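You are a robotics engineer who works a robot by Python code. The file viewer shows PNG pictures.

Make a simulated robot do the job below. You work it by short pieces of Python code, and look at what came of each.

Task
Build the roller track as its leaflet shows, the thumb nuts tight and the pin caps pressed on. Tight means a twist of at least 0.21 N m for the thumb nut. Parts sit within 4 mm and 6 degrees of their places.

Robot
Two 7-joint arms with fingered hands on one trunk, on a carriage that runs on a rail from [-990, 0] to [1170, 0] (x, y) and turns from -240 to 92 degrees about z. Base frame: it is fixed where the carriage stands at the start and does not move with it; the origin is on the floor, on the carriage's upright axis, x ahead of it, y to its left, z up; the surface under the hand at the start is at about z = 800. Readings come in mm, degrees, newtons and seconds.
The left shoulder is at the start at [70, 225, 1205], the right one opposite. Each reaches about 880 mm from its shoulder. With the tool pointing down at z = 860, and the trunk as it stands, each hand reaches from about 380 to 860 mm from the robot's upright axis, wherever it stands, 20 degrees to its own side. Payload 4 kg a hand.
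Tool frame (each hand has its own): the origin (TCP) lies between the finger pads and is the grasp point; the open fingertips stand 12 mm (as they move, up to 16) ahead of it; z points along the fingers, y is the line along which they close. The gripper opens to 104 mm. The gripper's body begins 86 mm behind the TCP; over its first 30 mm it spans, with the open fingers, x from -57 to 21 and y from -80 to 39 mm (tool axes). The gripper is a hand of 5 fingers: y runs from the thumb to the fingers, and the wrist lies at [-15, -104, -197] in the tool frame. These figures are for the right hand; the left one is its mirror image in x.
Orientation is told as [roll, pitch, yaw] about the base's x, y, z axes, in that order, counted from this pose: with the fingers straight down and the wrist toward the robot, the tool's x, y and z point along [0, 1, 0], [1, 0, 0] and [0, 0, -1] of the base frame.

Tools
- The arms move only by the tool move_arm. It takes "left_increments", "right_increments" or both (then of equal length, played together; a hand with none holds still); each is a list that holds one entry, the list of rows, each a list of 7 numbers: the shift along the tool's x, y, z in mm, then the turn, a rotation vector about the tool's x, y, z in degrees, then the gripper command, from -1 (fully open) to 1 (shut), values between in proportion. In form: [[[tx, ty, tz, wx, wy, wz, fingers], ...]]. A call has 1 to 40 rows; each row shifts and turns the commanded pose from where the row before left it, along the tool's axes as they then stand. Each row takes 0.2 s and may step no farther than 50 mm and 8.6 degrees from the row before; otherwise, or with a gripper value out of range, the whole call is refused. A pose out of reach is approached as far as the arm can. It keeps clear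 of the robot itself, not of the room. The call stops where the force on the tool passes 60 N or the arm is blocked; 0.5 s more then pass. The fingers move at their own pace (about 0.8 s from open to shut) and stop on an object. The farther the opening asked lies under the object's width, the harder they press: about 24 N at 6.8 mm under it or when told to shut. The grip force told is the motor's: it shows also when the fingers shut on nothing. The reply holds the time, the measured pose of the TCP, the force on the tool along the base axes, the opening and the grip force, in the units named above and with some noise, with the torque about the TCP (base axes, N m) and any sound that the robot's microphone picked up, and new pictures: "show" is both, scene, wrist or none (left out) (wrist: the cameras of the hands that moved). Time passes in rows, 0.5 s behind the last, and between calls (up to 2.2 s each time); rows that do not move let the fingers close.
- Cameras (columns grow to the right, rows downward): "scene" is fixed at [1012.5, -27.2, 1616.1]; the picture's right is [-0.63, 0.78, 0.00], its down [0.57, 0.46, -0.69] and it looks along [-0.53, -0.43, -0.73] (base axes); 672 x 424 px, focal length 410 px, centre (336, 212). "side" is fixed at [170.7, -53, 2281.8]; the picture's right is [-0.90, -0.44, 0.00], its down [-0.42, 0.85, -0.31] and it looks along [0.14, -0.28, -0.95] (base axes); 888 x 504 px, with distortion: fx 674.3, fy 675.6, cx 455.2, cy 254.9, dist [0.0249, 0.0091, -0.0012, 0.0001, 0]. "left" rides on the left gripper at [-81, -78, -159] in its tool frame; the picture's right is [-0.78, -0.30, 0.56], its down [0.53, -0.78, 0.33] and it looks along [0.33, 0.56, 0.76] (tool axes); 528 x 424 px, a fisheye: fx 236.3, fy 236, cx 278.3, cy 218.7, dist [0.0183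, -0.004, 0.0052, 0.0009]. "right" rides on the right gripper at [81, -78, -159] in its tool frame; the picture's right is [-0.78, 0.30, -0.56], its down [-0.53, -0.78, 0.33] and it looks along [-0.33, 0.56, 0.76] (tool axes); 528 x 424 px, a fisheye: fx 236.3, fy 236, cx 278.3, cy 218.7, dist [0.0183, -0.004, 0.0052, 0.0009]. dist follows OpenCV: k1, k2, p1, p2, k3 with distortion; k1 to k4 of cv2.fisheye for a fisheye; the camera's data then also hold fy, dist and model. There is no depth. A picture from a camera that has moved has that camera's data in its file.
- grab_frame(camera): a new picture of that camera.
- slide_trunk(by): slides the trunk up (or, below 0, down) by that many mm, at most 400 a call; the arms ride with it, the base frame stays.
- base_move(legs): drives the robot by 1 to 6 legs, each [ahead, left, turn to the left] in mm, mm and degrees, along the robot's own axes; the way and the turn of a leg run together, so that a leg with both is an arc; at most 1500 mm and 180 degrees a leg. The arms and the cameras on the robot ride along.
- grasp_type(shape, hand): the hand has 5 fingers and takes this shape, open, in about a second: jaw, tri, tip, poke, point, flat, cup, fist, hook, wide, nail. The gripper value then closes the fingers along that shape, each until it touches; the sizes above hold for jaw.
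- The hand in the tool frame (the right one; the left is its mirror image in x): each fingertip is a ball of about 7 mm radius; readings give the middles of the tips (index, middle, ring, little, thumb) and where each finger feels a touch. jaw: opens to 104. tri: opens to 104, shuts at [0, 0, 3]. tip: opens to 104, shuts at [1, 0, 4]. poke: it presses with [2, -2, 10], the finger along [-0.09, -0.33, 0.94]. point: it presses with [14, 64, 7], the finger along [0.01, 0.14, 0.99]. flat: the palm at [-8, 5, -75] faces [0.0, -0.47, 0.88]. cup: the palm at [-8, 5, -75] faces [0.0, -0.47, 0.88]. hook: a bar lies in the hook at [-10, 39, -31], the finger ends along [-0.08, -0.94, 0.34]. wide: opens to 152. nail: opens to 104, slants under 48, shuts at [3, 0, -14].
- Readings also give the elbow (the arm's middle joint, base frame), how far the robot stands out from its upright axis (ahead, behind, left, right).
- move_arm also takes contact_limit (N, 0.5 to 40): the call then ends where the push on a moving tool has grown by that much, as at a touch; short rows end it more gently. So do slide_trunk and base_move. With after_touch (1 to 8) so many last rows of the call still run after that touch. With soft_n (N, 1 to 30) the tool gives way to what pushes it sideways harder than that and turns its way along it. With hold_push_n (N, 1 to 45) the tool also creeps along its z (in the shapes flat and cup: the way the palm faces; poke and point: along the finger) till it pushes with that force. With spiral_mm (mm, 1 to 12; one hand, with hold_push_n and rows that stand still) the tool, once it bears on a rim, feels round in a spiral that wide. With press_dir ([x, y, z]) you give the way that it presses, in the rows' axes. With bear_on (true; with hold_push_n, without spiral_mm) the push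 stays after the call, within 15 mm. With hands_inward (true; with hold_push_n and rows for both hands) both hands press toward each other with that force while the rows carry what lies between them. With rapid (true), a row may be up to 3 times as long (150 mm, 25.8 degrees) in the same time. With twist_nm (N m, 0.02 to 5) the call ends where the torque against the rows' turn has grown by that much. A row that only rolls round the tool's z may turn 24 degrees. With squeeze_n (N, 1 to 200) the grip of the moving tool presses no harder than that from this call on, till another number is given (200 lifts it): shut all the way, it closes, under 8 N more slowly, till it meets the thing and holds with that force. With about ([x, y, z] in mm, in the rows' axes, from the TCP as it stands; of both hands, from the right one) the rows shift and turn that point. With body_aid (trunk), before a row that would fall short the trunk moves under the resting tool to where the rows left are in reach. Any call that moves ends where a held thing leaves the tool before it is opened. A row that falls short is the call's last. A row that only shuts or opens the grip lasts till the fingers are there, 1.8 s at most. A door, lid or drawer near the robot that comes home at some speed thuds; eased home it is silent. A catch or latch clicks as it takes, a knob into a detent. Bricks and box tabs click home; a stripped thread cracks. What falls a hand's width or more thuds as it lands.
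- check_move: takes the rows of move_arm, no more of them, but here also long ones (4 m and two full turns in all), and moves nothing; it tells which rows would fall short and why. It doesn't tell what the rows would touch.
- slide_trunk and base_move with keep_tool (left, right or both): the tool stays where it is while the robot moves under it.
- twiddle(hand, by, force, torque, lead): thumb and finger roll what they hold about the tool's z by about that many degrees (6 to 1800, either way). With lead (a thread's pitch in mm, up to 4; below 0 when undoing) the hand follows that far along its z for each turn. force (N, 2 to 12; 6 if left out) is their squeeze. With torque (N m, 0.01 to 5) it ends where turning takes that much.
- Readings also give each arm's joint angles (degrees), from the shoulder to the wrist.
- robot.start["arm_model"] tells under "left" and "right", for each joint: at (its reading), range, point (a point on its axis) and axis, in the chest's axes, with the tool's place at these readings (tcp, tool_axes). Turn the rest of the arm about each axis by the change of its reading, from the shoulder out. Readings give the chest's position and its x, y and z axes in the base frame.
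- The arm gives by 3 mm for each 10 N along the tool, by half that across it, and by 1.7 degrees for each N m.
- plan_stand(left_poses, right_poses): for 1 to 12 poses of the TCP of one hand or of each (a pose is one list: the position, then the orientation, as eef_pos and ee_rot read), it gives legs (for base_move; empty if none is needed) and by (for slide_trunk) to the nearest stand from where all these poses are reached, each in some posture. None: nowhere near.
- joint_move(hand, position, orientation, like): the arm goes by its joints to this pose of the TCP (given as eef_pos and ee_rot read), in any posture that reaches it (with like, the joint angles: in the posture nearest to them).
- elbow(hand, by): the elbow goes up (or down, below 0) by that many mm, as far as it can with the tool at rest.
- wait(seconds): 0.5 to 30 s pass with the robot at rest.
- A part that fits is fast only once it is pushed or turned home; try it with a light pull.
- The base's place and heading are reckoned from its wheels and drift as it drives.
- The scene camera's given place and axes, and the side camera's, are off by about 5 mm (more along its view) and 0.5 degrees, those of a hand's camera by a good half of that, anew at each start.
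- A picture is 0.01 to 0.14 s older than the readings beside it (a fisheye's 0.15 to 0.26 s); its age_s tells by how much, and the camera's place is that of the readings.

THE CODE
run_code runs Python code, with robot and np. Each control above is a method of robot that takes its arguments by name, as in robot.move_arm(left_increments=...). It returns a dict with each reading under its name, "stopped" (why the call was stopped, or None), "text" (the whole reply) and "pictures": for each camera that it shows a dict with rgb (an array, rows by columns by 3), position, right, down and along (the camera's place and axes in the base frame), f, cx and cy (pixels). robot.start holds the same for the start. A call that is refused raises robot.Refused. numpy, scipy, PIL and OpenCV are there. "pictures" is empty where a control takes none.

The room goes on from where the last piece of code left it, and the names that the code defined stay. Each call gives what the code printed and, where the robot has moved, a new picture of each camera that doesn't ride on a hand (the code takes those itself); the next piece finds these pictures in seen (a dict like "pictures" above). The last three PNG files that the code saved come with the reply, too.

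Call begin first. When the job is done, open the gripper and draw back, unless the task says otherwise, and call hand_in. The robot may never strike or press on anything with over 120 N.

Request:
begin()

```text
The code runs in /workdir/runs/start0.
time_s: 0.0
left_eef_pos: [612.9, -119.3, 1152.1]
left_ee_rot: [0.0, 0.0, 0.0]
left_force: [0.6, -0.3, 0.2]
left_ft_torque: [-0.01, 0.0, 0.02]
left_width: 103.3
left_grasp_force: 0.1
left_shape: jaw
left_fingertips: [[-6.1, 58.5, 3.2], [11.3, 59.1, 4.1], [26.8, 60.1, 0.3], [42.9, 57.1, -18.6], [0.5, -59.3, 1.6]]
left_joint angles: [109.4, -2.4, -91.9, 68.7, -106.0, 82.7, -107.6]
left_elbow: [391.2, 194.4, 1318.7]
right_eef_pos: [404.4, -477.9, 1044.9]
right_ee_rot: [0.0, 0.0, 0.0]
right_force: [0.0, 0.3, 0.2]
right_ft_torque: [-0.03, 0.04, 0.03]
right_width: 103.4
right_grasp_force: 0.0
right_shape: jaw
right_fingertips: [[6.2, 57.5, 3.7], [-11.0, 58.6, 4.1], [-28.0, 59.1, -0.1], [-42.5, 57.6, -19.5], [-0.1, -58.9, 1.9]]
right_joint angles: [-14.2, 60.0, 44.9, 122.3, 69.2, -91.4, 9.5]
right_elbow: [44.4, -529.0, 1047.3]
trunk travel left (down, up): [-700.0, 240.0]
robot x, y, heading: [1.2, 1.5, -0.2]
stands out: [1390.0, 1210.0, 282.0, 595.0]
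chest position: [-1.0, -0.1, 1204.4]
chest axes: [[1.0, 0.0, 0.0], [0.0, 1.0, 0.0], [0.0, 0.0, 1.0]]
at 0 s; pictures: scene, side
```

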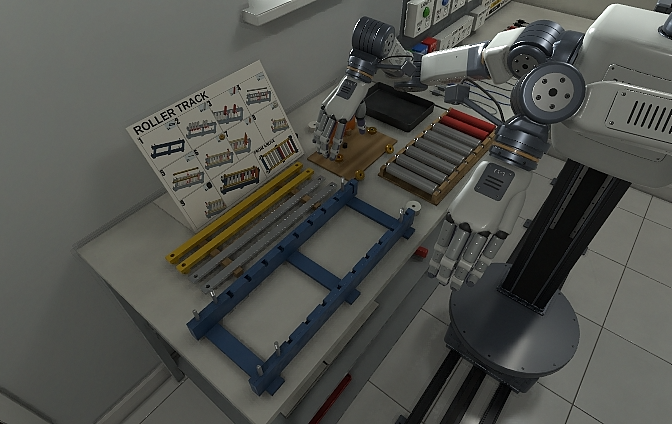

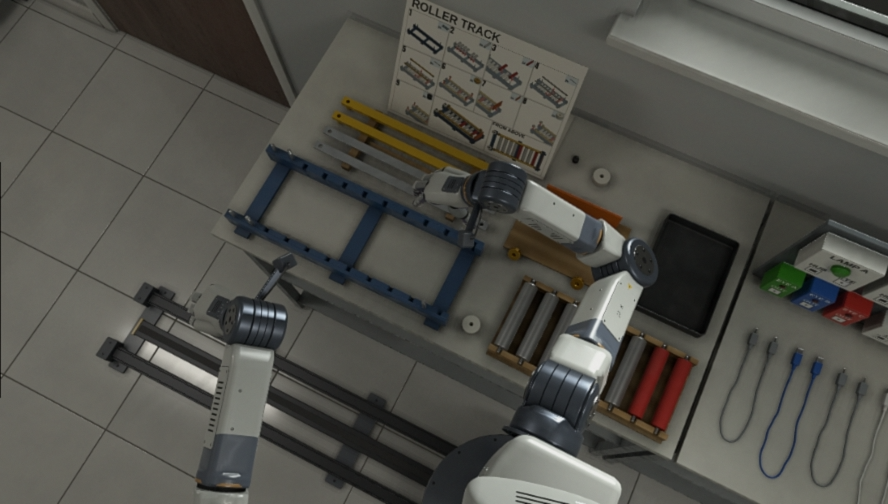

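```python
import numpy as np, cv2, json
from PIL import Image
s=robot.start
print([k for k in s.keys()])
for k,v in s['pictures'].items():
    print(k,{a:(b if a!='rgb' else b.shape) for a,b in v.items()})
print(s['arm_model'])
def sv(img,name,scale=2,crop=None):
    if crop: img=img[crop[1]:crop[3],crop[0]:crop[2]]
    Image.fromarray(cv2.resize(img,None,fx=scale,fy=scale,interpolation=cv2.INTER_CUBIC)).save(name)
sv(s['pictures']['scene']['rgb'],'a.png',3,(80,20,560,420))
sv(s['pictures']['side']['rgb'],'b.png',3,(200,0,760,460))
```

```text
['stopped', 'text', 'time_s', 'left_eef_pos', 'left_ee_rot', 'left_force', 'left_ft_torque', 'left_width', 'left_grasp_force', 'left_shape', 'left_fingertips', 'left_joint angles', 'left_elbow', 'right_eef_pos', 'right_ee_rot', 'right_force', 'right_ft_torque', 'right_width', 'right_grasp_force', 'right_shape', 'right_fingertips', 'right_joint angles', 'right_elbow', 'trunk travel left (down, up)', 'robot x, y, heading', 'stands out', 'chest position', 'chest axes', 'pictures', 'arm_model']
scene {'position': array([1012.5,  -27.2, 1616.1]), 'right': array([-0.6273,  0.7788,  0.    ]), 'down': array([ 0.5661,  0.456 , -0.6868]), 'along': array([-0.5348, -0.4308, -0.7269]), 'f': 409.8, 'cx': 336.0, 'cy': 212.0, 'age_s': 0.055, 'rgb': (424, 672, 3)}
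right {'position': array([ 325.5, -397.4, 1202.9]), 'right': array([ 0.2977, -0.7757,  0.5564]), 'down': array([-0.7757, -0.5363, -0.3327]), 'along': array([ 0.5566, -0.3326, -0.7614]), 'f': 236.3, 'cx': 278.3, 'cy': 218.7, 'fy': 236.0, 'dist': array([ 0.0183, -0.004 ,  0.0052,  0.0009]), 'model': 'fisheye', 'age_s': 0.188, 'rgb': (424, 528, 3)}
left {'position': array([ 533.1, -201.7, 1311.1]), 'right': array([-0.2967, -0.7765, -0.5558]), 'down': array([-0.7767,  0.5349, -0.3327]), 'along': array([ 0.5557,  0.3329, -0.7618]), 'f': 236.3, 'cx': 278.3, 'cy': 218.7, 'fy': 236.0, 'dist': array([ 0.0183, -0.004 ,  0.0052,  0.0009]), 'model': 'fisheye', 'age_s': 0.241, 'rgb': (424, 528, 3)}
side {'position': array([ 170.7,  -53. , 2281.8]), 'right': array([-0.8976, -0.4409,  0.    ]), 'down': array([-0.4196,  0.8542, -0.3071]), 'along': array([ 0.1354, -0.2756, -0.9517]), 'f': 674.3, 'cx': 455.2, 'cy': 254.9, 'fy': 675.6, 'dist': array([ 0.0249,  0.0091, -0.0012,  0.0001,  0.    ]), 'model': 'radial', 'age_s': 0.065, 'rgb': (504, 888, 3)}
{'left': {'at': [109.42, -2.36, -91.92, 68.7, -106.03, 82.66, -107.61], 'range': [[-66.0, 170.0], [-23.0, 147.0], [-147.0, 147.0], [2.0, 144.0], [-164.0, 164.0], [-115.0, 115.0], [-172.0, 172.0]], 'point': [[70.0, 155.0, 0.0], [70.0, 225.0, 0.0], [166.1, 220.8, 33.9], [389.8, 191.0, 112.1], [440.0, 100.7, 126.6], [508.8, -105.0, 143.7], [541.9, -105.0, 99.8]], 'axis': [[0.0, -1.0, 0.0], [-0.3326, 0.0, 0.9431], [-0.9423, 0.0413, -0.3323], [0.3337, 0.0335, -0.9421], [-0.3165, 0.9453, -0.0785], [0.7612, 0.3025, 0.5736], [-0.6018, 0.0, 0.7987]], 'slides': [False, False, False, False, False, False, False], 'tcp': [613.3, -120.0, -53.5], 'tool_axes': [[0.0, 1.0, 0.0], [1.0, 0.0, 0.0], [0.0, 0.0, -1.0]]}, 'right': {'at': [-14.15, 59.98, 44.86, 122.3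, 69.19, -91.43, 9.48], 'range': [[-66.0, 170.0], [-23.0, 147.0], [-147.0, 147.0], [2.0, 144.0], [-164.0, 164.0], [-115.0, 115.0], [-172.0, 172.0]], 'point': [[70.0, -155.0, 0.0], [70.0, -225.0, 0.0], [57.5, -313.3, -49.5], [45.1, -526.5, -156.6], [131.1, -528.0, -97.5], [299.2, -492.3, 36.0], [332.3, -492.3, -8.0]], 'axis': [[0.0, -1.0, 0.0], [-0.9696, 0.0, 0.2445], [-0.1223, -0.8659, -0.4851], [-0.5339, -0.3546, 0.7676], [0.7726, 0.1643, 0.6133], [0.1315, -0.9864, 0.0986], [0.6017, 0.0004, -0.7987]], 'slides': [False, False, False, False, False, False, False], 'tcp': [403.6, -477.2, -161.3], 'tool_axes': [[0.0, 1.0, 0.0004], [1.0, 0.0, -0.0001], [-0.0001, 0.0004, -1.0]]}}
at 0 s; pictures: a.png, b.png
```

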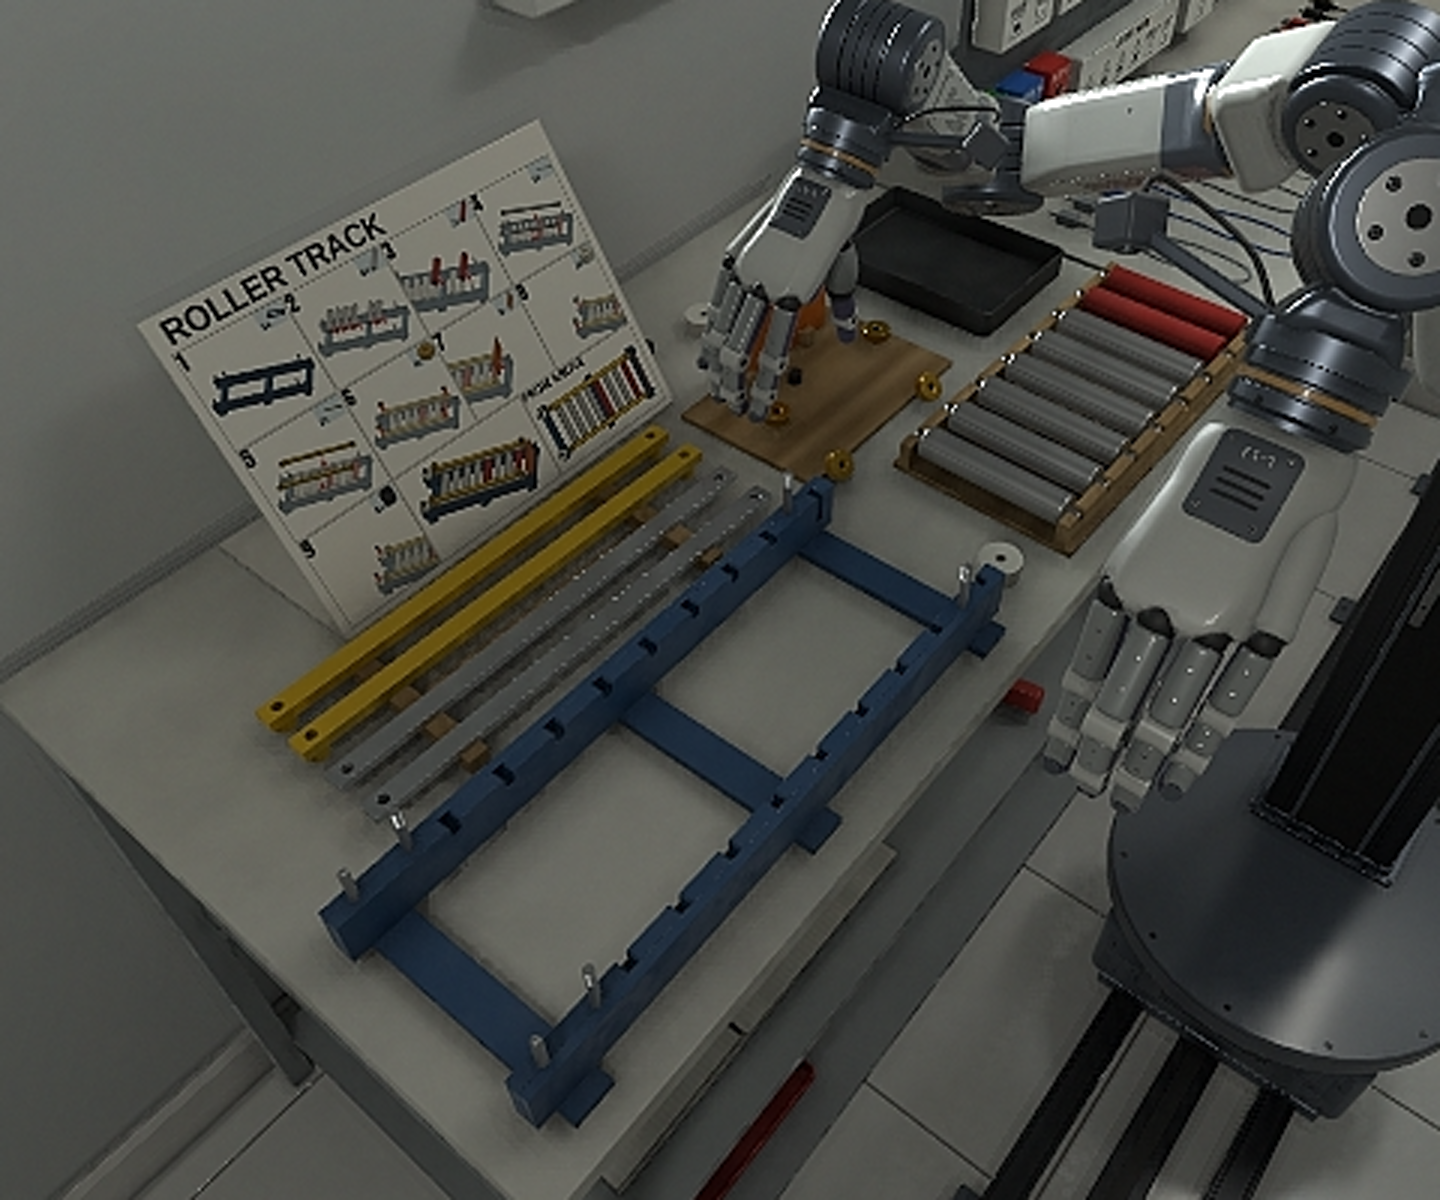

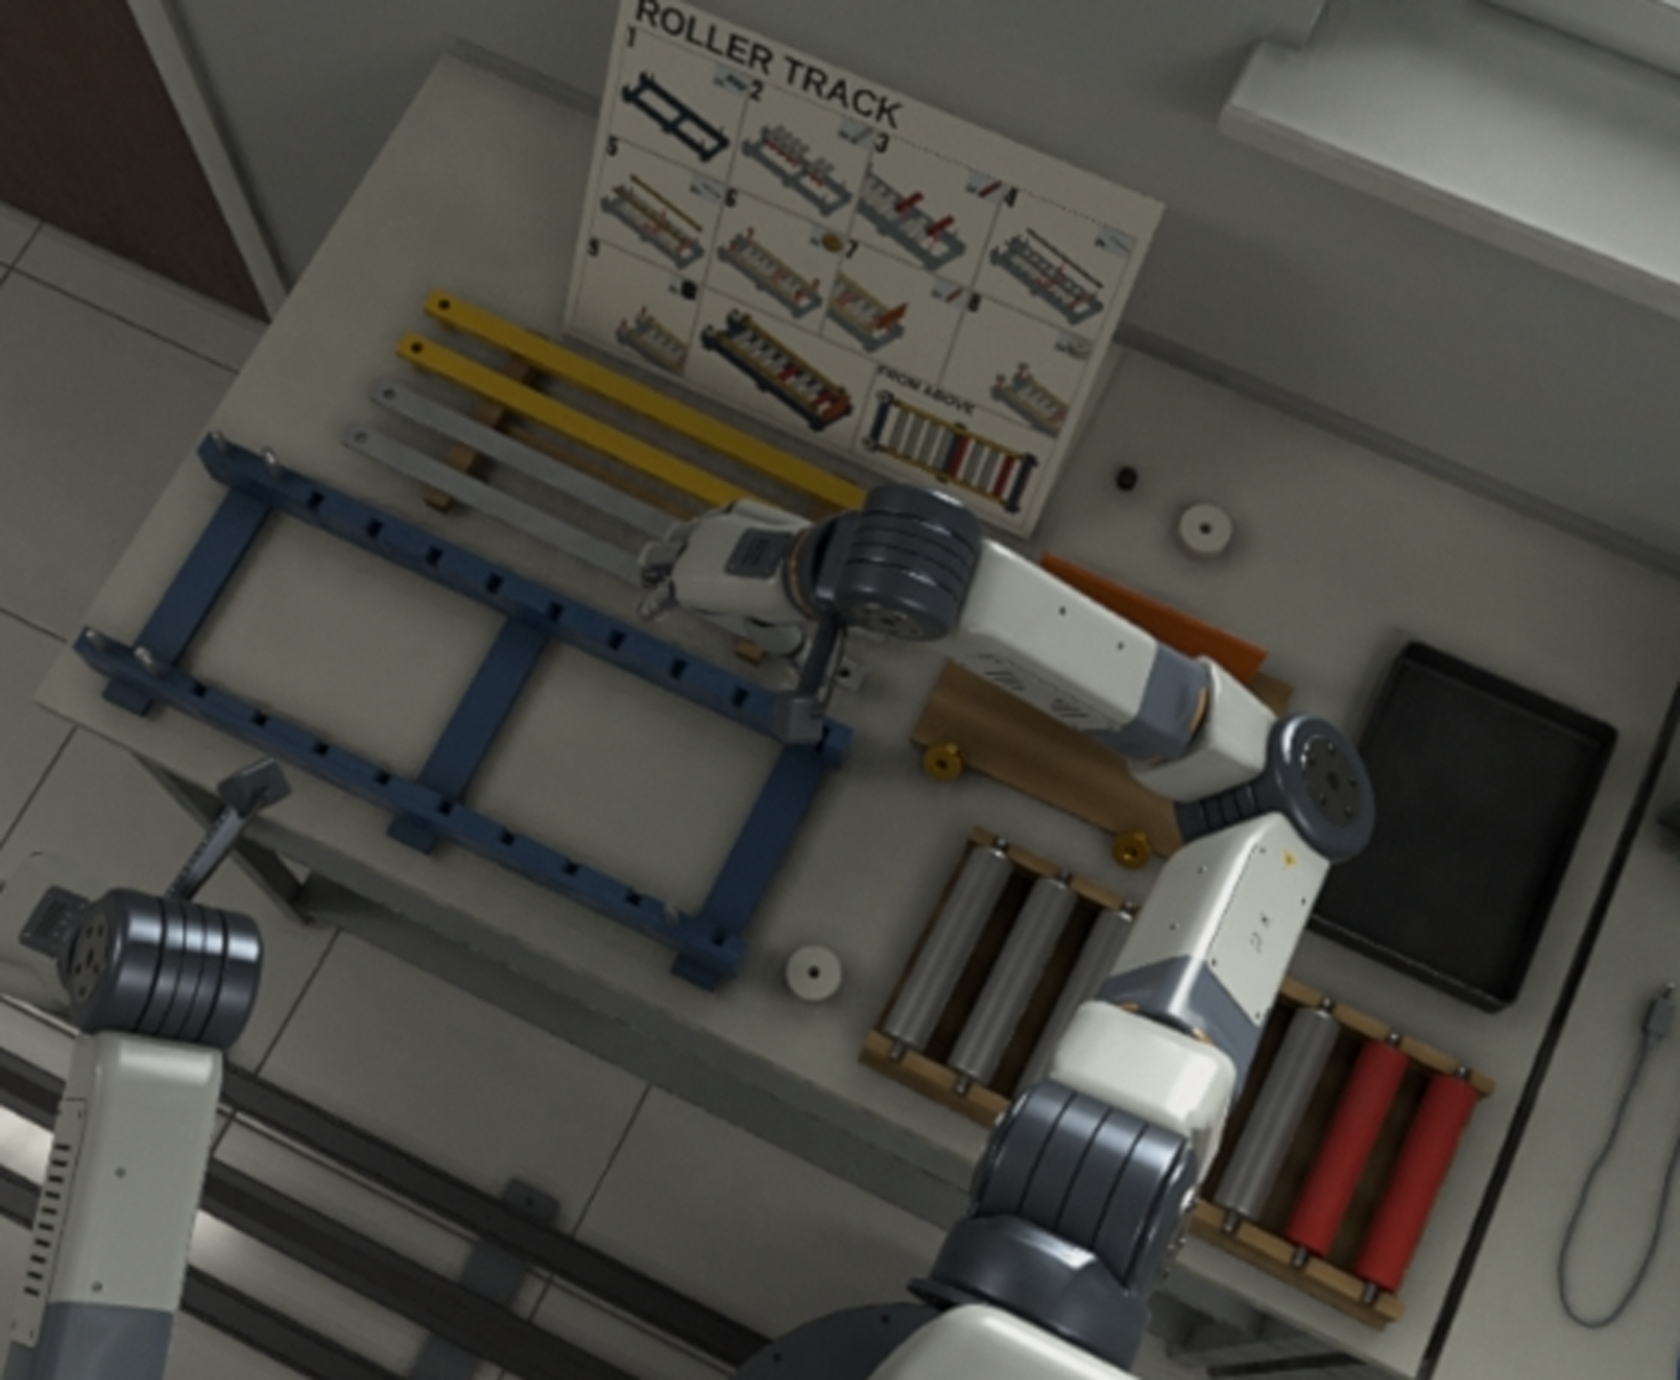

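```python
from scipy.spatial.transform import Rotation as Rot
import time
def ray(cam,u,v):
    fx=cam['f']; fy=cam.get('fy',fx)
    K=np.array([[fx,0,cam['cx']],[0,fy,cam['cy']],[0,0,1.]])
    p=np.array([[[u,v]]],float)
    m=cam.get('model')
    if m=='fisheye':
        x=(u-cam['cx'])/fx; y=(v-cam['cy'])/fy
        td=np.hypot(x,y); t=td; k=cam['dist']
        for i in range(20):
            t=td/(1+k[0]*t**2+k[1]*t**4+k[2]*t**6+k[3]*t**8)
        d=np.array([x/max(td,1e-9)*np.sin(t),y/max(td,1e-9)*np.sin(t),np.cos(t)])
    elif m=='radial':
        q=cv2.undistortPoints(p,K,np.array(cam['dist']))[0,0]; d=np.array([q[0],q[1],1])
    else: d=np.array([(u-cam['cx'])/fx,(v-cam['cy'])/fy,1])
    d=d[0]*cam['right']+d[1]*cam['down']+d[2]*cam['along']
    return d/np.linalg.norm(d)
def onz(cam,u,v,z):
    d=ray(cam,u,v); p=np.array(cam['position'],float)
    return p+d*(z-p[2])/d[2]
def proj(cam,P):
    P=np.asarray(P,float); sh=P.shape[:-1]; P=P.reshape(-1,3)-cam['position']
    X=P@cam['right']; Y=P@cam['down']; Z=P@cam['along']
    fx=cam['f']; fy=cam.get('fy',fx); m=cam.get('model')
    if m=='fisheye':
        r=np.hypot(X,Y); t=np.arctan2(r,Z); k=cam['dist']
        td=t*(1+k[0]*t**2+k[1]*t**4+k[2]*t**6+k[3]*t**8)
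        x=X/np.maximum(r,1e-9)*td; y=Y/np.maximum(r,1e-9)*td
    else:
        x=X/Z; y=Y/Z
        if m=='radial':
            k1,k2,p1,p2,k3=cam['dist']; r2=x*x+y*y; f=1+k1*r2+k2*r2**2+k3*r2**3
            x,y=x*f+2*p1*x*y+p2*(r2+2*x*x), y*f+p1*(r2+2*y*y)+2*p2*x*y
    return np.stack([fx*x+cam['cx'],fy*y+cam['cy']],-1).reshape(sh+(2,))
def tri(obs):
    A=np.zeros((3,3)); b=np.zeros(3); L=[]
    for cam,u,v in obs:
        d=ray(cam,u,v); M=np.eye(3)-np.outer(d,d); A+=M; b+=M@cam['position']; L.append((M,cam['position']))
    P=np.linalg.solve(A,b)
    return P,[round(float(np.linalg.norm(M@(P-p))),1) for M,p in L]
def plane_view(cam,O,U,V,w,h,s):
    # O top-left, U,V unit dirs, w,h mm, s px/mm
    uu,vv=np.meshgrid(np.arange(int(w*s))/s,np.arange(int(h*s))/s)
    P=np.array(O)+uu[...,None]*np.array(U)+vv[...,None]*np.array(V)
    q=proj(cam,P).astype(np.float32)
    return cv2.remap(cam['rgb'],q[...,0],q[...,1],cv2.INTER_CUBIC)
def ortho(cam,x0,x1,y0,y1,z,s=2,name=None,grid=50,gain=1.0):
    # view as robot facing -y: picture right = -x, picture up = -y
    im=plane_view(cam,[x1,y0,z],[-1,0,0],[0,1,0],x1-x0,y1-y0,s)
    im=np.clip(im.astype(float)*gain,0,255).astype(np.uint8).copy()
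    if grid:
        for x in range(int(np.ceil(x0/grid)*grid),int(x1)+1,grid):
            c=int((x1-x)*s); cv2.line(im,(c,0),(c,12),(0,255,255),1); cv2.putText(im,str(x),(c+2,22),0,0.4,(0,255,255),1)
            for y in range(int(np.ceil(y0/grid)*grid),int(y1)+1,grid):
                r=int((y-y0)*s); cv2.drawMarker(im,(c,r),(0,255,255),cv2.MARKER_CROSS,5,1)
        for y in range(int(np.ceil(y0/grid)*grid),int(y1)+1,grid):
            r=int((y-y0)*s); cv2.putText(im,str(y),(2,r-2),0,0.4,(0,255,255),1)
    if name: Image.fromarray(im).save(name)
    return im
S0=s['pictures']
ortho(S0['side'],-400,900,-1000,-200,800,1.3,'a.png',100,1.4)
sv(S0['right']['rgb'],'b.png',2); sv(S0['left']['rgb'],'c.png',2)
```

```text
at 0 s; pictures: a.png, b.png, c.png
```

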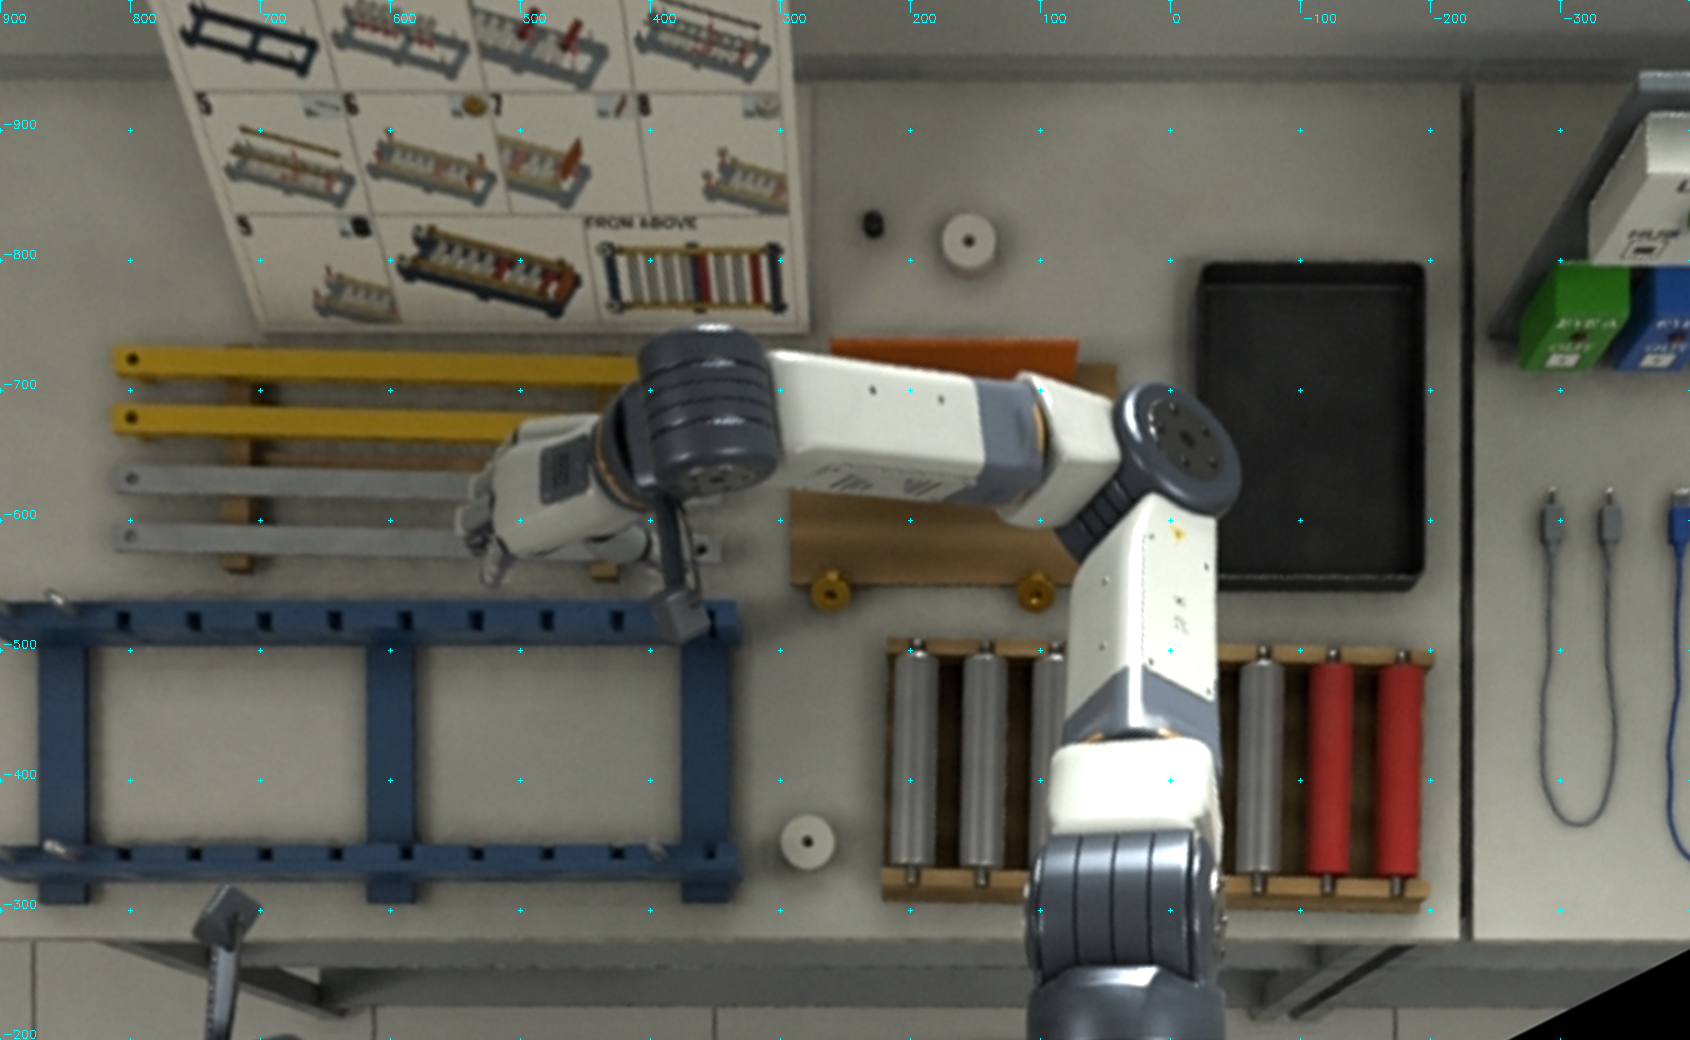

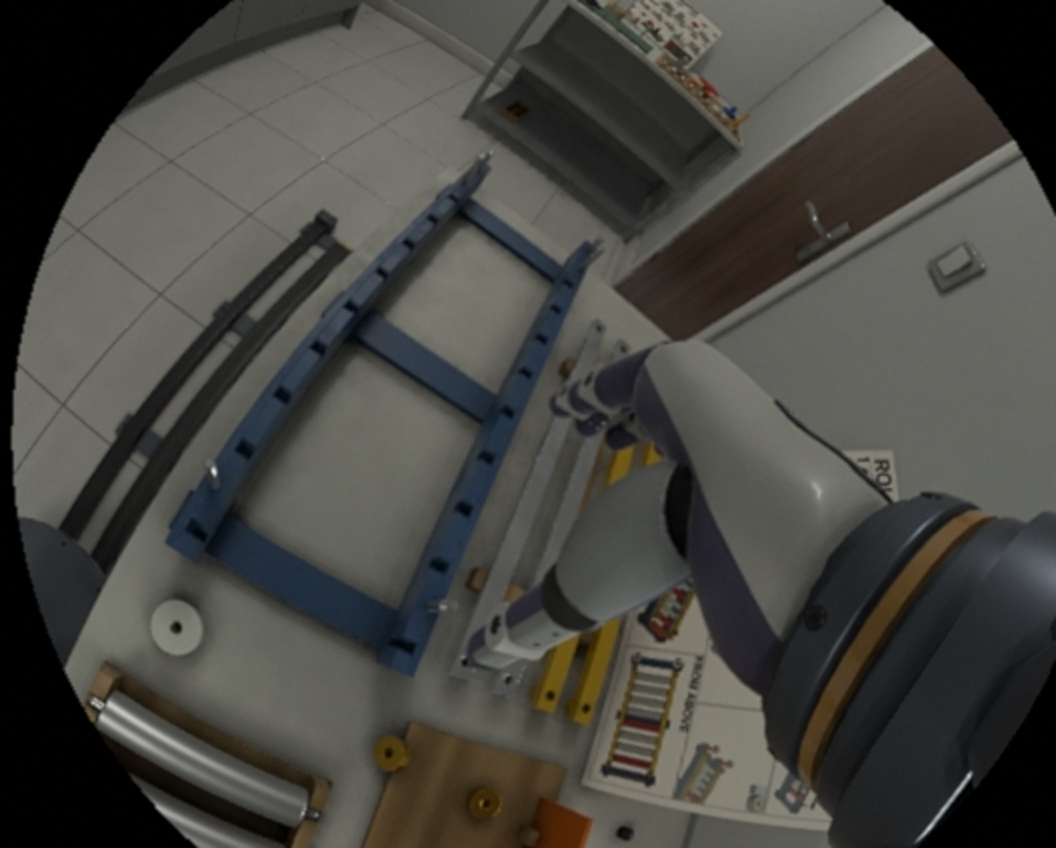

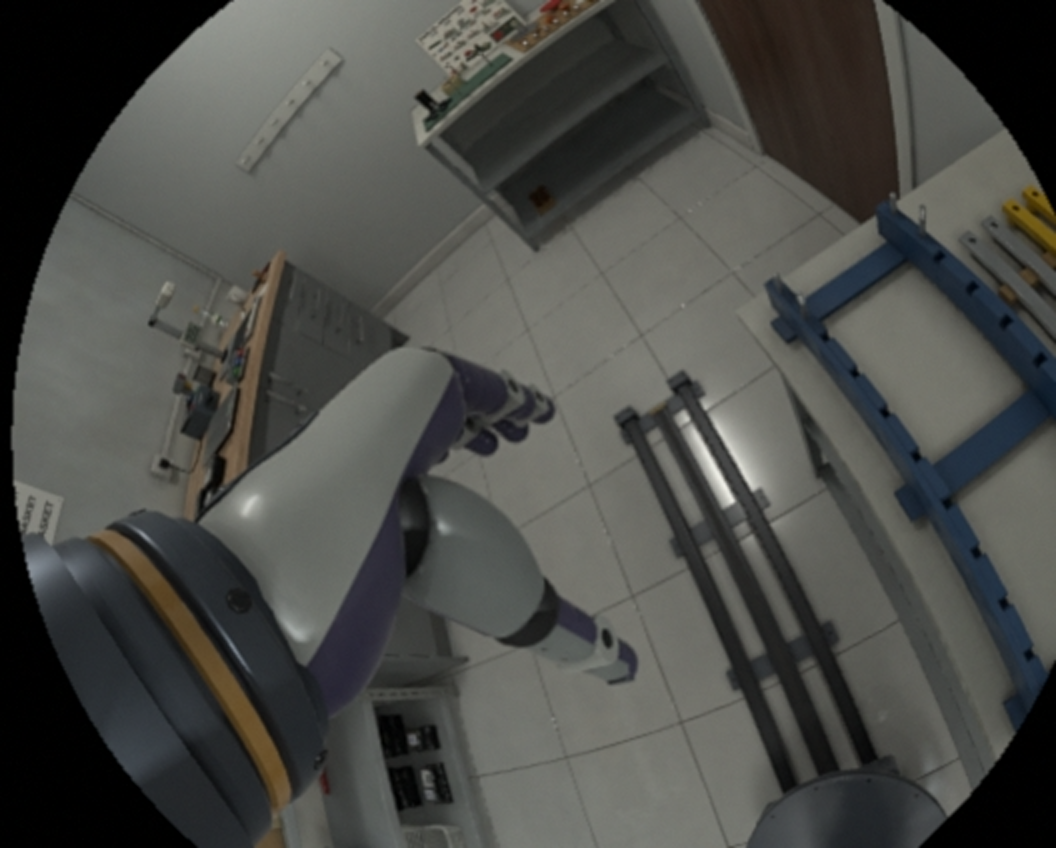

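```python
print(tri([(S0['scene'],260,60),(S0['side'],587.7,67.7)]))
print(tri([(S0['scene'],80+672/3,20+398/3),(S0['side'],200+1033/3,538/3)]))
print(tri([(S0['scene'],80+345/3,20+637/3),(S0['side'],200+563/3,333/3)]))
print('table corner',tri([(S0['scene'],80+2/3,20+683/3),(S0['side'],200+447/3,55/3)]))
R0=np.array([[0,1,0],[1,0,0],[0,0,-1.]]).T
def Rm(rpy): return Rot.from_euler('xyz',rpy,degrees=True).as_matrix()@R0
def rpy(R): return Rot.from_matrix(R@R0.T).as_euler('xyz',degrees=True)
ST={'last':dict(robot.start),'grip':{'left':-1.0,'right':-1.0}}
def upd(r):
    for k,v in r.items():
        if k!='pictures': ST['last'][k]=v
    return r
def pose(h):
    L=ST['last']; return np.array(L[h+'_eef_pos'],float),Rm(L[h+'_ee_rot'])
def brief(r,h=None):
    for hh in ([h] if h else ['left','right']):
        if hh+'_eef_pos' in r:
            print(hh,'t',r.get('time_s'),'p',r[hh+'_eef_pos'],'r',r[hh+'_ee_rot'],'F',r[hh+'_force'],'T',r[hh+'_ft_torque'],'w',r[hh+'_width'],'g',r[hh+'_grasp_force'])
    if r.get('stopped'): print('  STOPPED:',r['stopped'])
    for k in r:
        if 'sound' in k or 'heard' in k or 'mic' in k: print('  ',k,r[k])
def mkrows(p0,Ra,p1,Rb,g,step=40,ang=7.5,n=None):
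    rv=Rot.from_matrix(Ra.T@Rb).as_rotvec()
    d=np.array(p1,float)-p0
    if n is None: n=max(1,int(np.ceil(max(np.linalg.norm(d)/step,np.degrees(np.linalg.norm(rv))/ang))))
    rows=[]; R=Ra.copy(); dR=Rot.from_rotvec(rv/n).as_matrix()
    for i in range(n):
        t=R.T@(d/n); rows.append([*map(float,t),*map(float,np.degrees(rv/n)),float(g)]); R=R@dR
    return rows
def run(h,rows,quiet=False,**kw):
    r=None
    for i in range(0,len(rows),40):
        r=upd(robot.move_arm(**{h+'_increments':[rows[i:i+40]]},**kw))
        if r.get('stopped'): break
    ST['grip'][h]=rows[-1][6]
    if not quiet: brief(r,h)
    return r
def goto(h,p=None,R=None,g=None,step=40,ang=7.5,n=None,still=0,quiet=False,**kw):
    p0,Ra=pose(h)
    if p is None: p=p0
    if R is None: R=Ra
    R=np.array(R,float)
    if R.shape==(3,): R=Rm(R)
    if g is None: g=ST['grip'][h]
    rows=mkrows(p0,Ra,p,R,g,step,ang,n)+[[0,0,0,0,0,0,float(g)]]*still
    return run(h,rows,quiet,**kw)
def chk(h,p,R):
    p0,Ra=pose(h); R=np.array(R,float)
    if R.shape==(3,): R=Rm(R)
    rows=mkrows(p0,Ra,p,R,ST['grip'][h])
    if len(rows)>40: rows=mkrows(p0,Ra,p,R,ST['grip'][h],n=40)
    r=robot.check_move(**{h+'_increments':[rows]}); print(r['text']); return r
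def grab(c):
    r=robot.grab_frame(camera=c); upd({k:v for k,v in r.items() if k not in('text','stopped')}); return r['pictures'][c]
r=robot.grab_frame(camera='right'); print(r['text'], r.keys())
```

```text
(array([ 277.7454133 , -894.93098727, 1063.6602408 ]), [2.1, 2.1])
(array([ 274.64766636, -748.72562533,  800.6438001 ]), [2.6, 2.6])
(array([ 699.10644853, -748.21801944,  798.87027663]), [4.3, 4.3])
table corner (array([ 913.65862782, -939.77216396,  796.40993092]), [0.4, 0.4])
taken dict_keys(['stopped', 'text', 'taken', 'pictures'])
at 0 s; pictures: none, as the robot has not moved
```

```python
r=upd(robot.base_move(legs=[[300,0,0],[0,0,-90]])); print(r['text'])
LO=np.array([699.,-895,1064]); LU=np.array([-1.,0,0]); LV=np.array([0,147,-264.]); LV/=np.linalg.norm(LV)
LN=np.array([0,0.874,0.487])
Image.fromarray(plane_view(S0['side'],LO-10*LU-10*LV,LU,LV,445,322,3)).save('a.png')
```

```text
time_s: 6.0
left_eef_pos: [187.9, -614.7, 1151.0]
left_ee_rot: [0.1, 0.0, -89.6]
left_force: [0.0, 0.3, -0.5]
left_ft_torque: [0.0, -0.01, 0.0]
left_width: 103.8
left_grasp_force: 0.0
left_shape: jaw
left_fingertips: [[-6.1, 58.5, 3.2], [11.3, 59.1, 4.1], [26.8, 60.1, 0.3], [42.9, 57.1, -18.6], [0.5, -59.3, 1.6]]
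left_joint angles: [109.4, -2.4, -91.9, 68.7, -106.0, 82.7, -107.6]
left_elbow: [493.4, -388.1, 1317.6]
right_eef_pos: [-171.2, -406.8, 1043.6]
right_ee_rot: [0.0, 0.0, -89.6]
right_force: [0.4, 0.7, -0.4]
right_ft_torque: [0.0, 0.02, -0.01]
right_width: 103.4
right_grasp_force: 0.0
right_shape: jaw
right_fingertips: [[6.2, 57.5, 3.7], [-11.0, 58.6, 4.1], [-28.0, 59.1, -0.1], [-42.5, 57.6, -19.5], [-0.1, -58.9, 1.9]]
right_joint angles: [-14.2, 60.0, 44.9, 122.3, 69.2, -91.4, 9.5]
right_elbow: [-222.6, -48.5, 1048.4]
trunk travel left (down, up): [-700.0, 240.0]
robot x, y, heading: [304.0, -0.5, -89.3]
stands out: [689.0, 228.0, 1089.0, 1513.0]
chest position: [302.4, -1.1, 1204.5]
chest axes: [[0.007, -1.0, -0.0001], [1.0, 0.007, -0.0002], [0.0002, -0.0001, 1.0]]
at 6 s; pictures: scene, side, a.png
```

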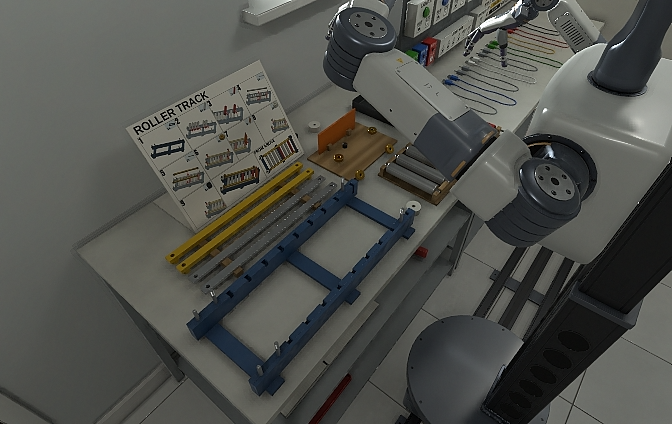

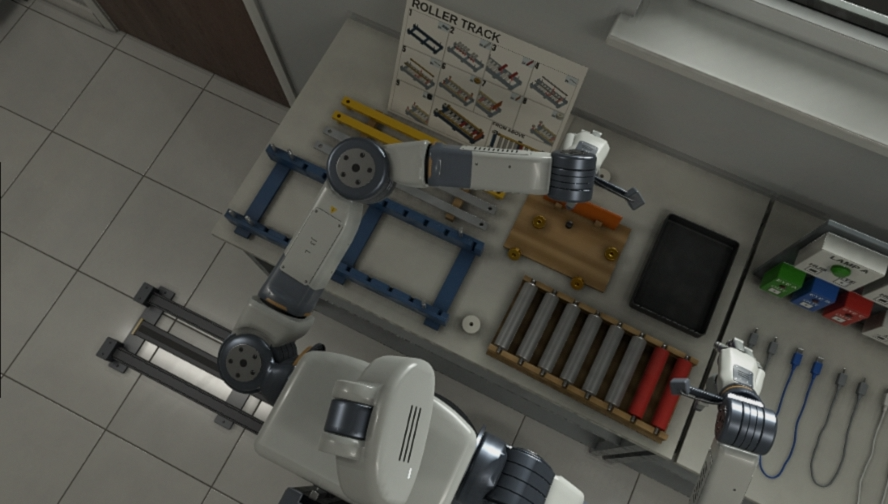

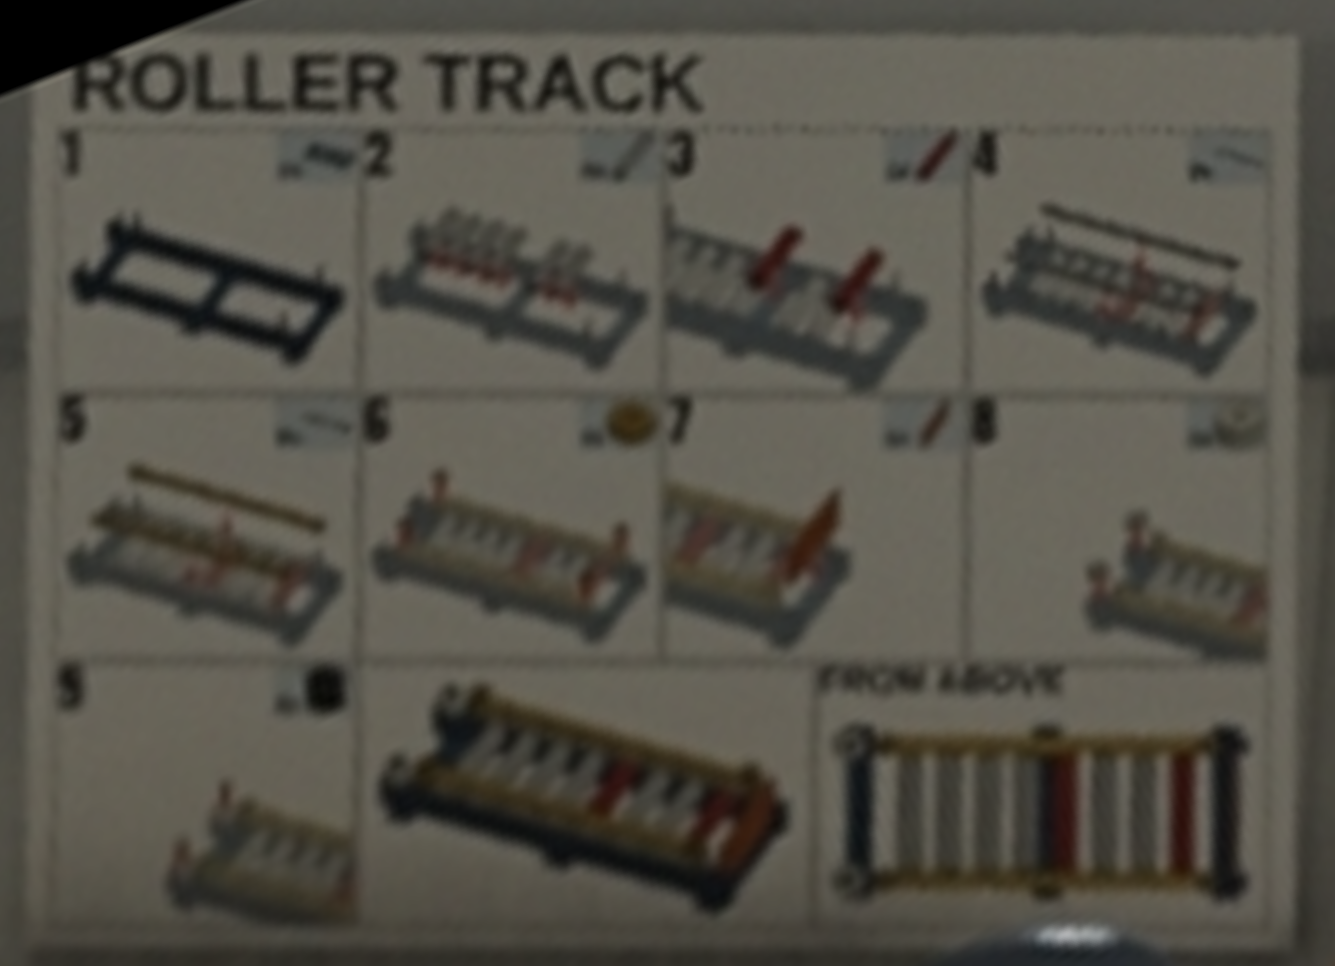

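```python
CAMT={'left':np.array([-81,-78,-159.]),'right':np.array([81,-78,-159.])}
def lookpose(h,C,T,dt,Rn):
    dt=np.array(dt,float); dt/=np.linalg.norm(dt)
    d=np.array(T,float)-C; d/=np.linalg.norm(d)
    a=Rn@dt; ax=np.cross(a,d); an=np.arctan2(np.linalg.norm(ax),a@d)
    R=Rot.from_rotvec(ax/np.linalg.norm(ax)*an).as_matrix()@Rn
    return np.array(C)-R@CAMT[h],R
def box(h,p,R):
    sx=1 if h=='right' else -1
    pts=np.array([[sx*x,y,z] for x in(-58,24) for y in(-68,74) for z in(-129,11)])
    return p+pts@R.T
T=LO+LU*110+LV*120
C=T+LN*215
p,R=lookpose('left',C,T,[-0.35,0.55,0.75],Rm([0,0,-75]))
print(p,rpy(R),((box('left',p,R)-LO)@LN).min(),box('left',p,R)[:,2].min())
r=chk('left',p,R)
```

```text
[ 714.1354283  -735.01798308  942.13171413] [ -1.98597132 -21.56146219 -64.34864405] 22.73244777142362 905.048330340938
every row is in reach
left fingertips at the last pose, as now bent (base frame): [[731.0, -787.0, 960.0], [747.0, -781.0, 959.0], [762.0, -773.0, 963.0], [772.0, -757.0, 979.0], [689.0, -686.0, 918.0]]
at 6 s; pictures: scene, side
```

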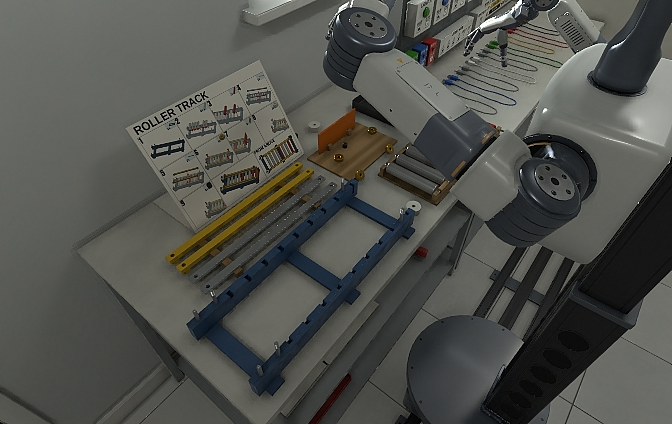

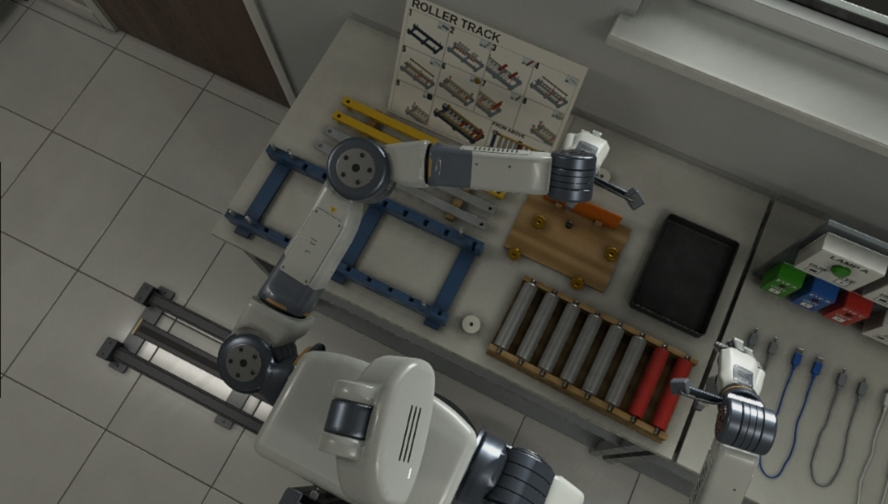

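```python
def grabavg(c,n=3):
    ps=[grab(c) for i in range(n)]
    q=dict(ps[-1]); q['rgb']=np.mean([x['rgb'].astype(float) for x in ps],0).round().astype(np.uint8)
    for k in('position','right','down','along'): q[k]=np.mean([x[k] for x in ps],0)
    return q
def enh(im,lo=1,hi=99.5):
    a,b=np.percentile(im,[lo,hi]); return np.clip((im.astype(float)-a)/(b-a)*255,0,255).astype(np.uint8)
goto('left',[600,-660,1050],R)
goto('left',p+LN*8,R,still=2)
c1=grabavg('left'); sv(c1['rgb'],'a.png',2)
Image.fromarray(enh(plane_view(c1,LO-10*LU-10*LV,LU,LV,445,322,3.5))).save('b.png')
print(ST['last']['left_joint angles'],ST['last']['left_elbow'])
```

```text
left t 8.6 p [601.5, -659.0, 1049.9] r [-2.1, -21.6, -64.2] F [0.7, -0.6, -0.3] T [0.02, 0.0, 0.01] w 103.8 g 0.0
left t 10.5 p [713.0, -730.5, 944.5] r [-2.0, -21.4, -64.3] F [-0.3, -0.3, 0.1] T [0.03, 0.02, 0.02] w 103.8 g 0.1
[90.6, 51.1, -112.0, 80.5, -152.0, 47.3, -87.2] [781.4, -297.3, 1203.6]
at 10 s; pictures: scene, side, a.png, b.png
```

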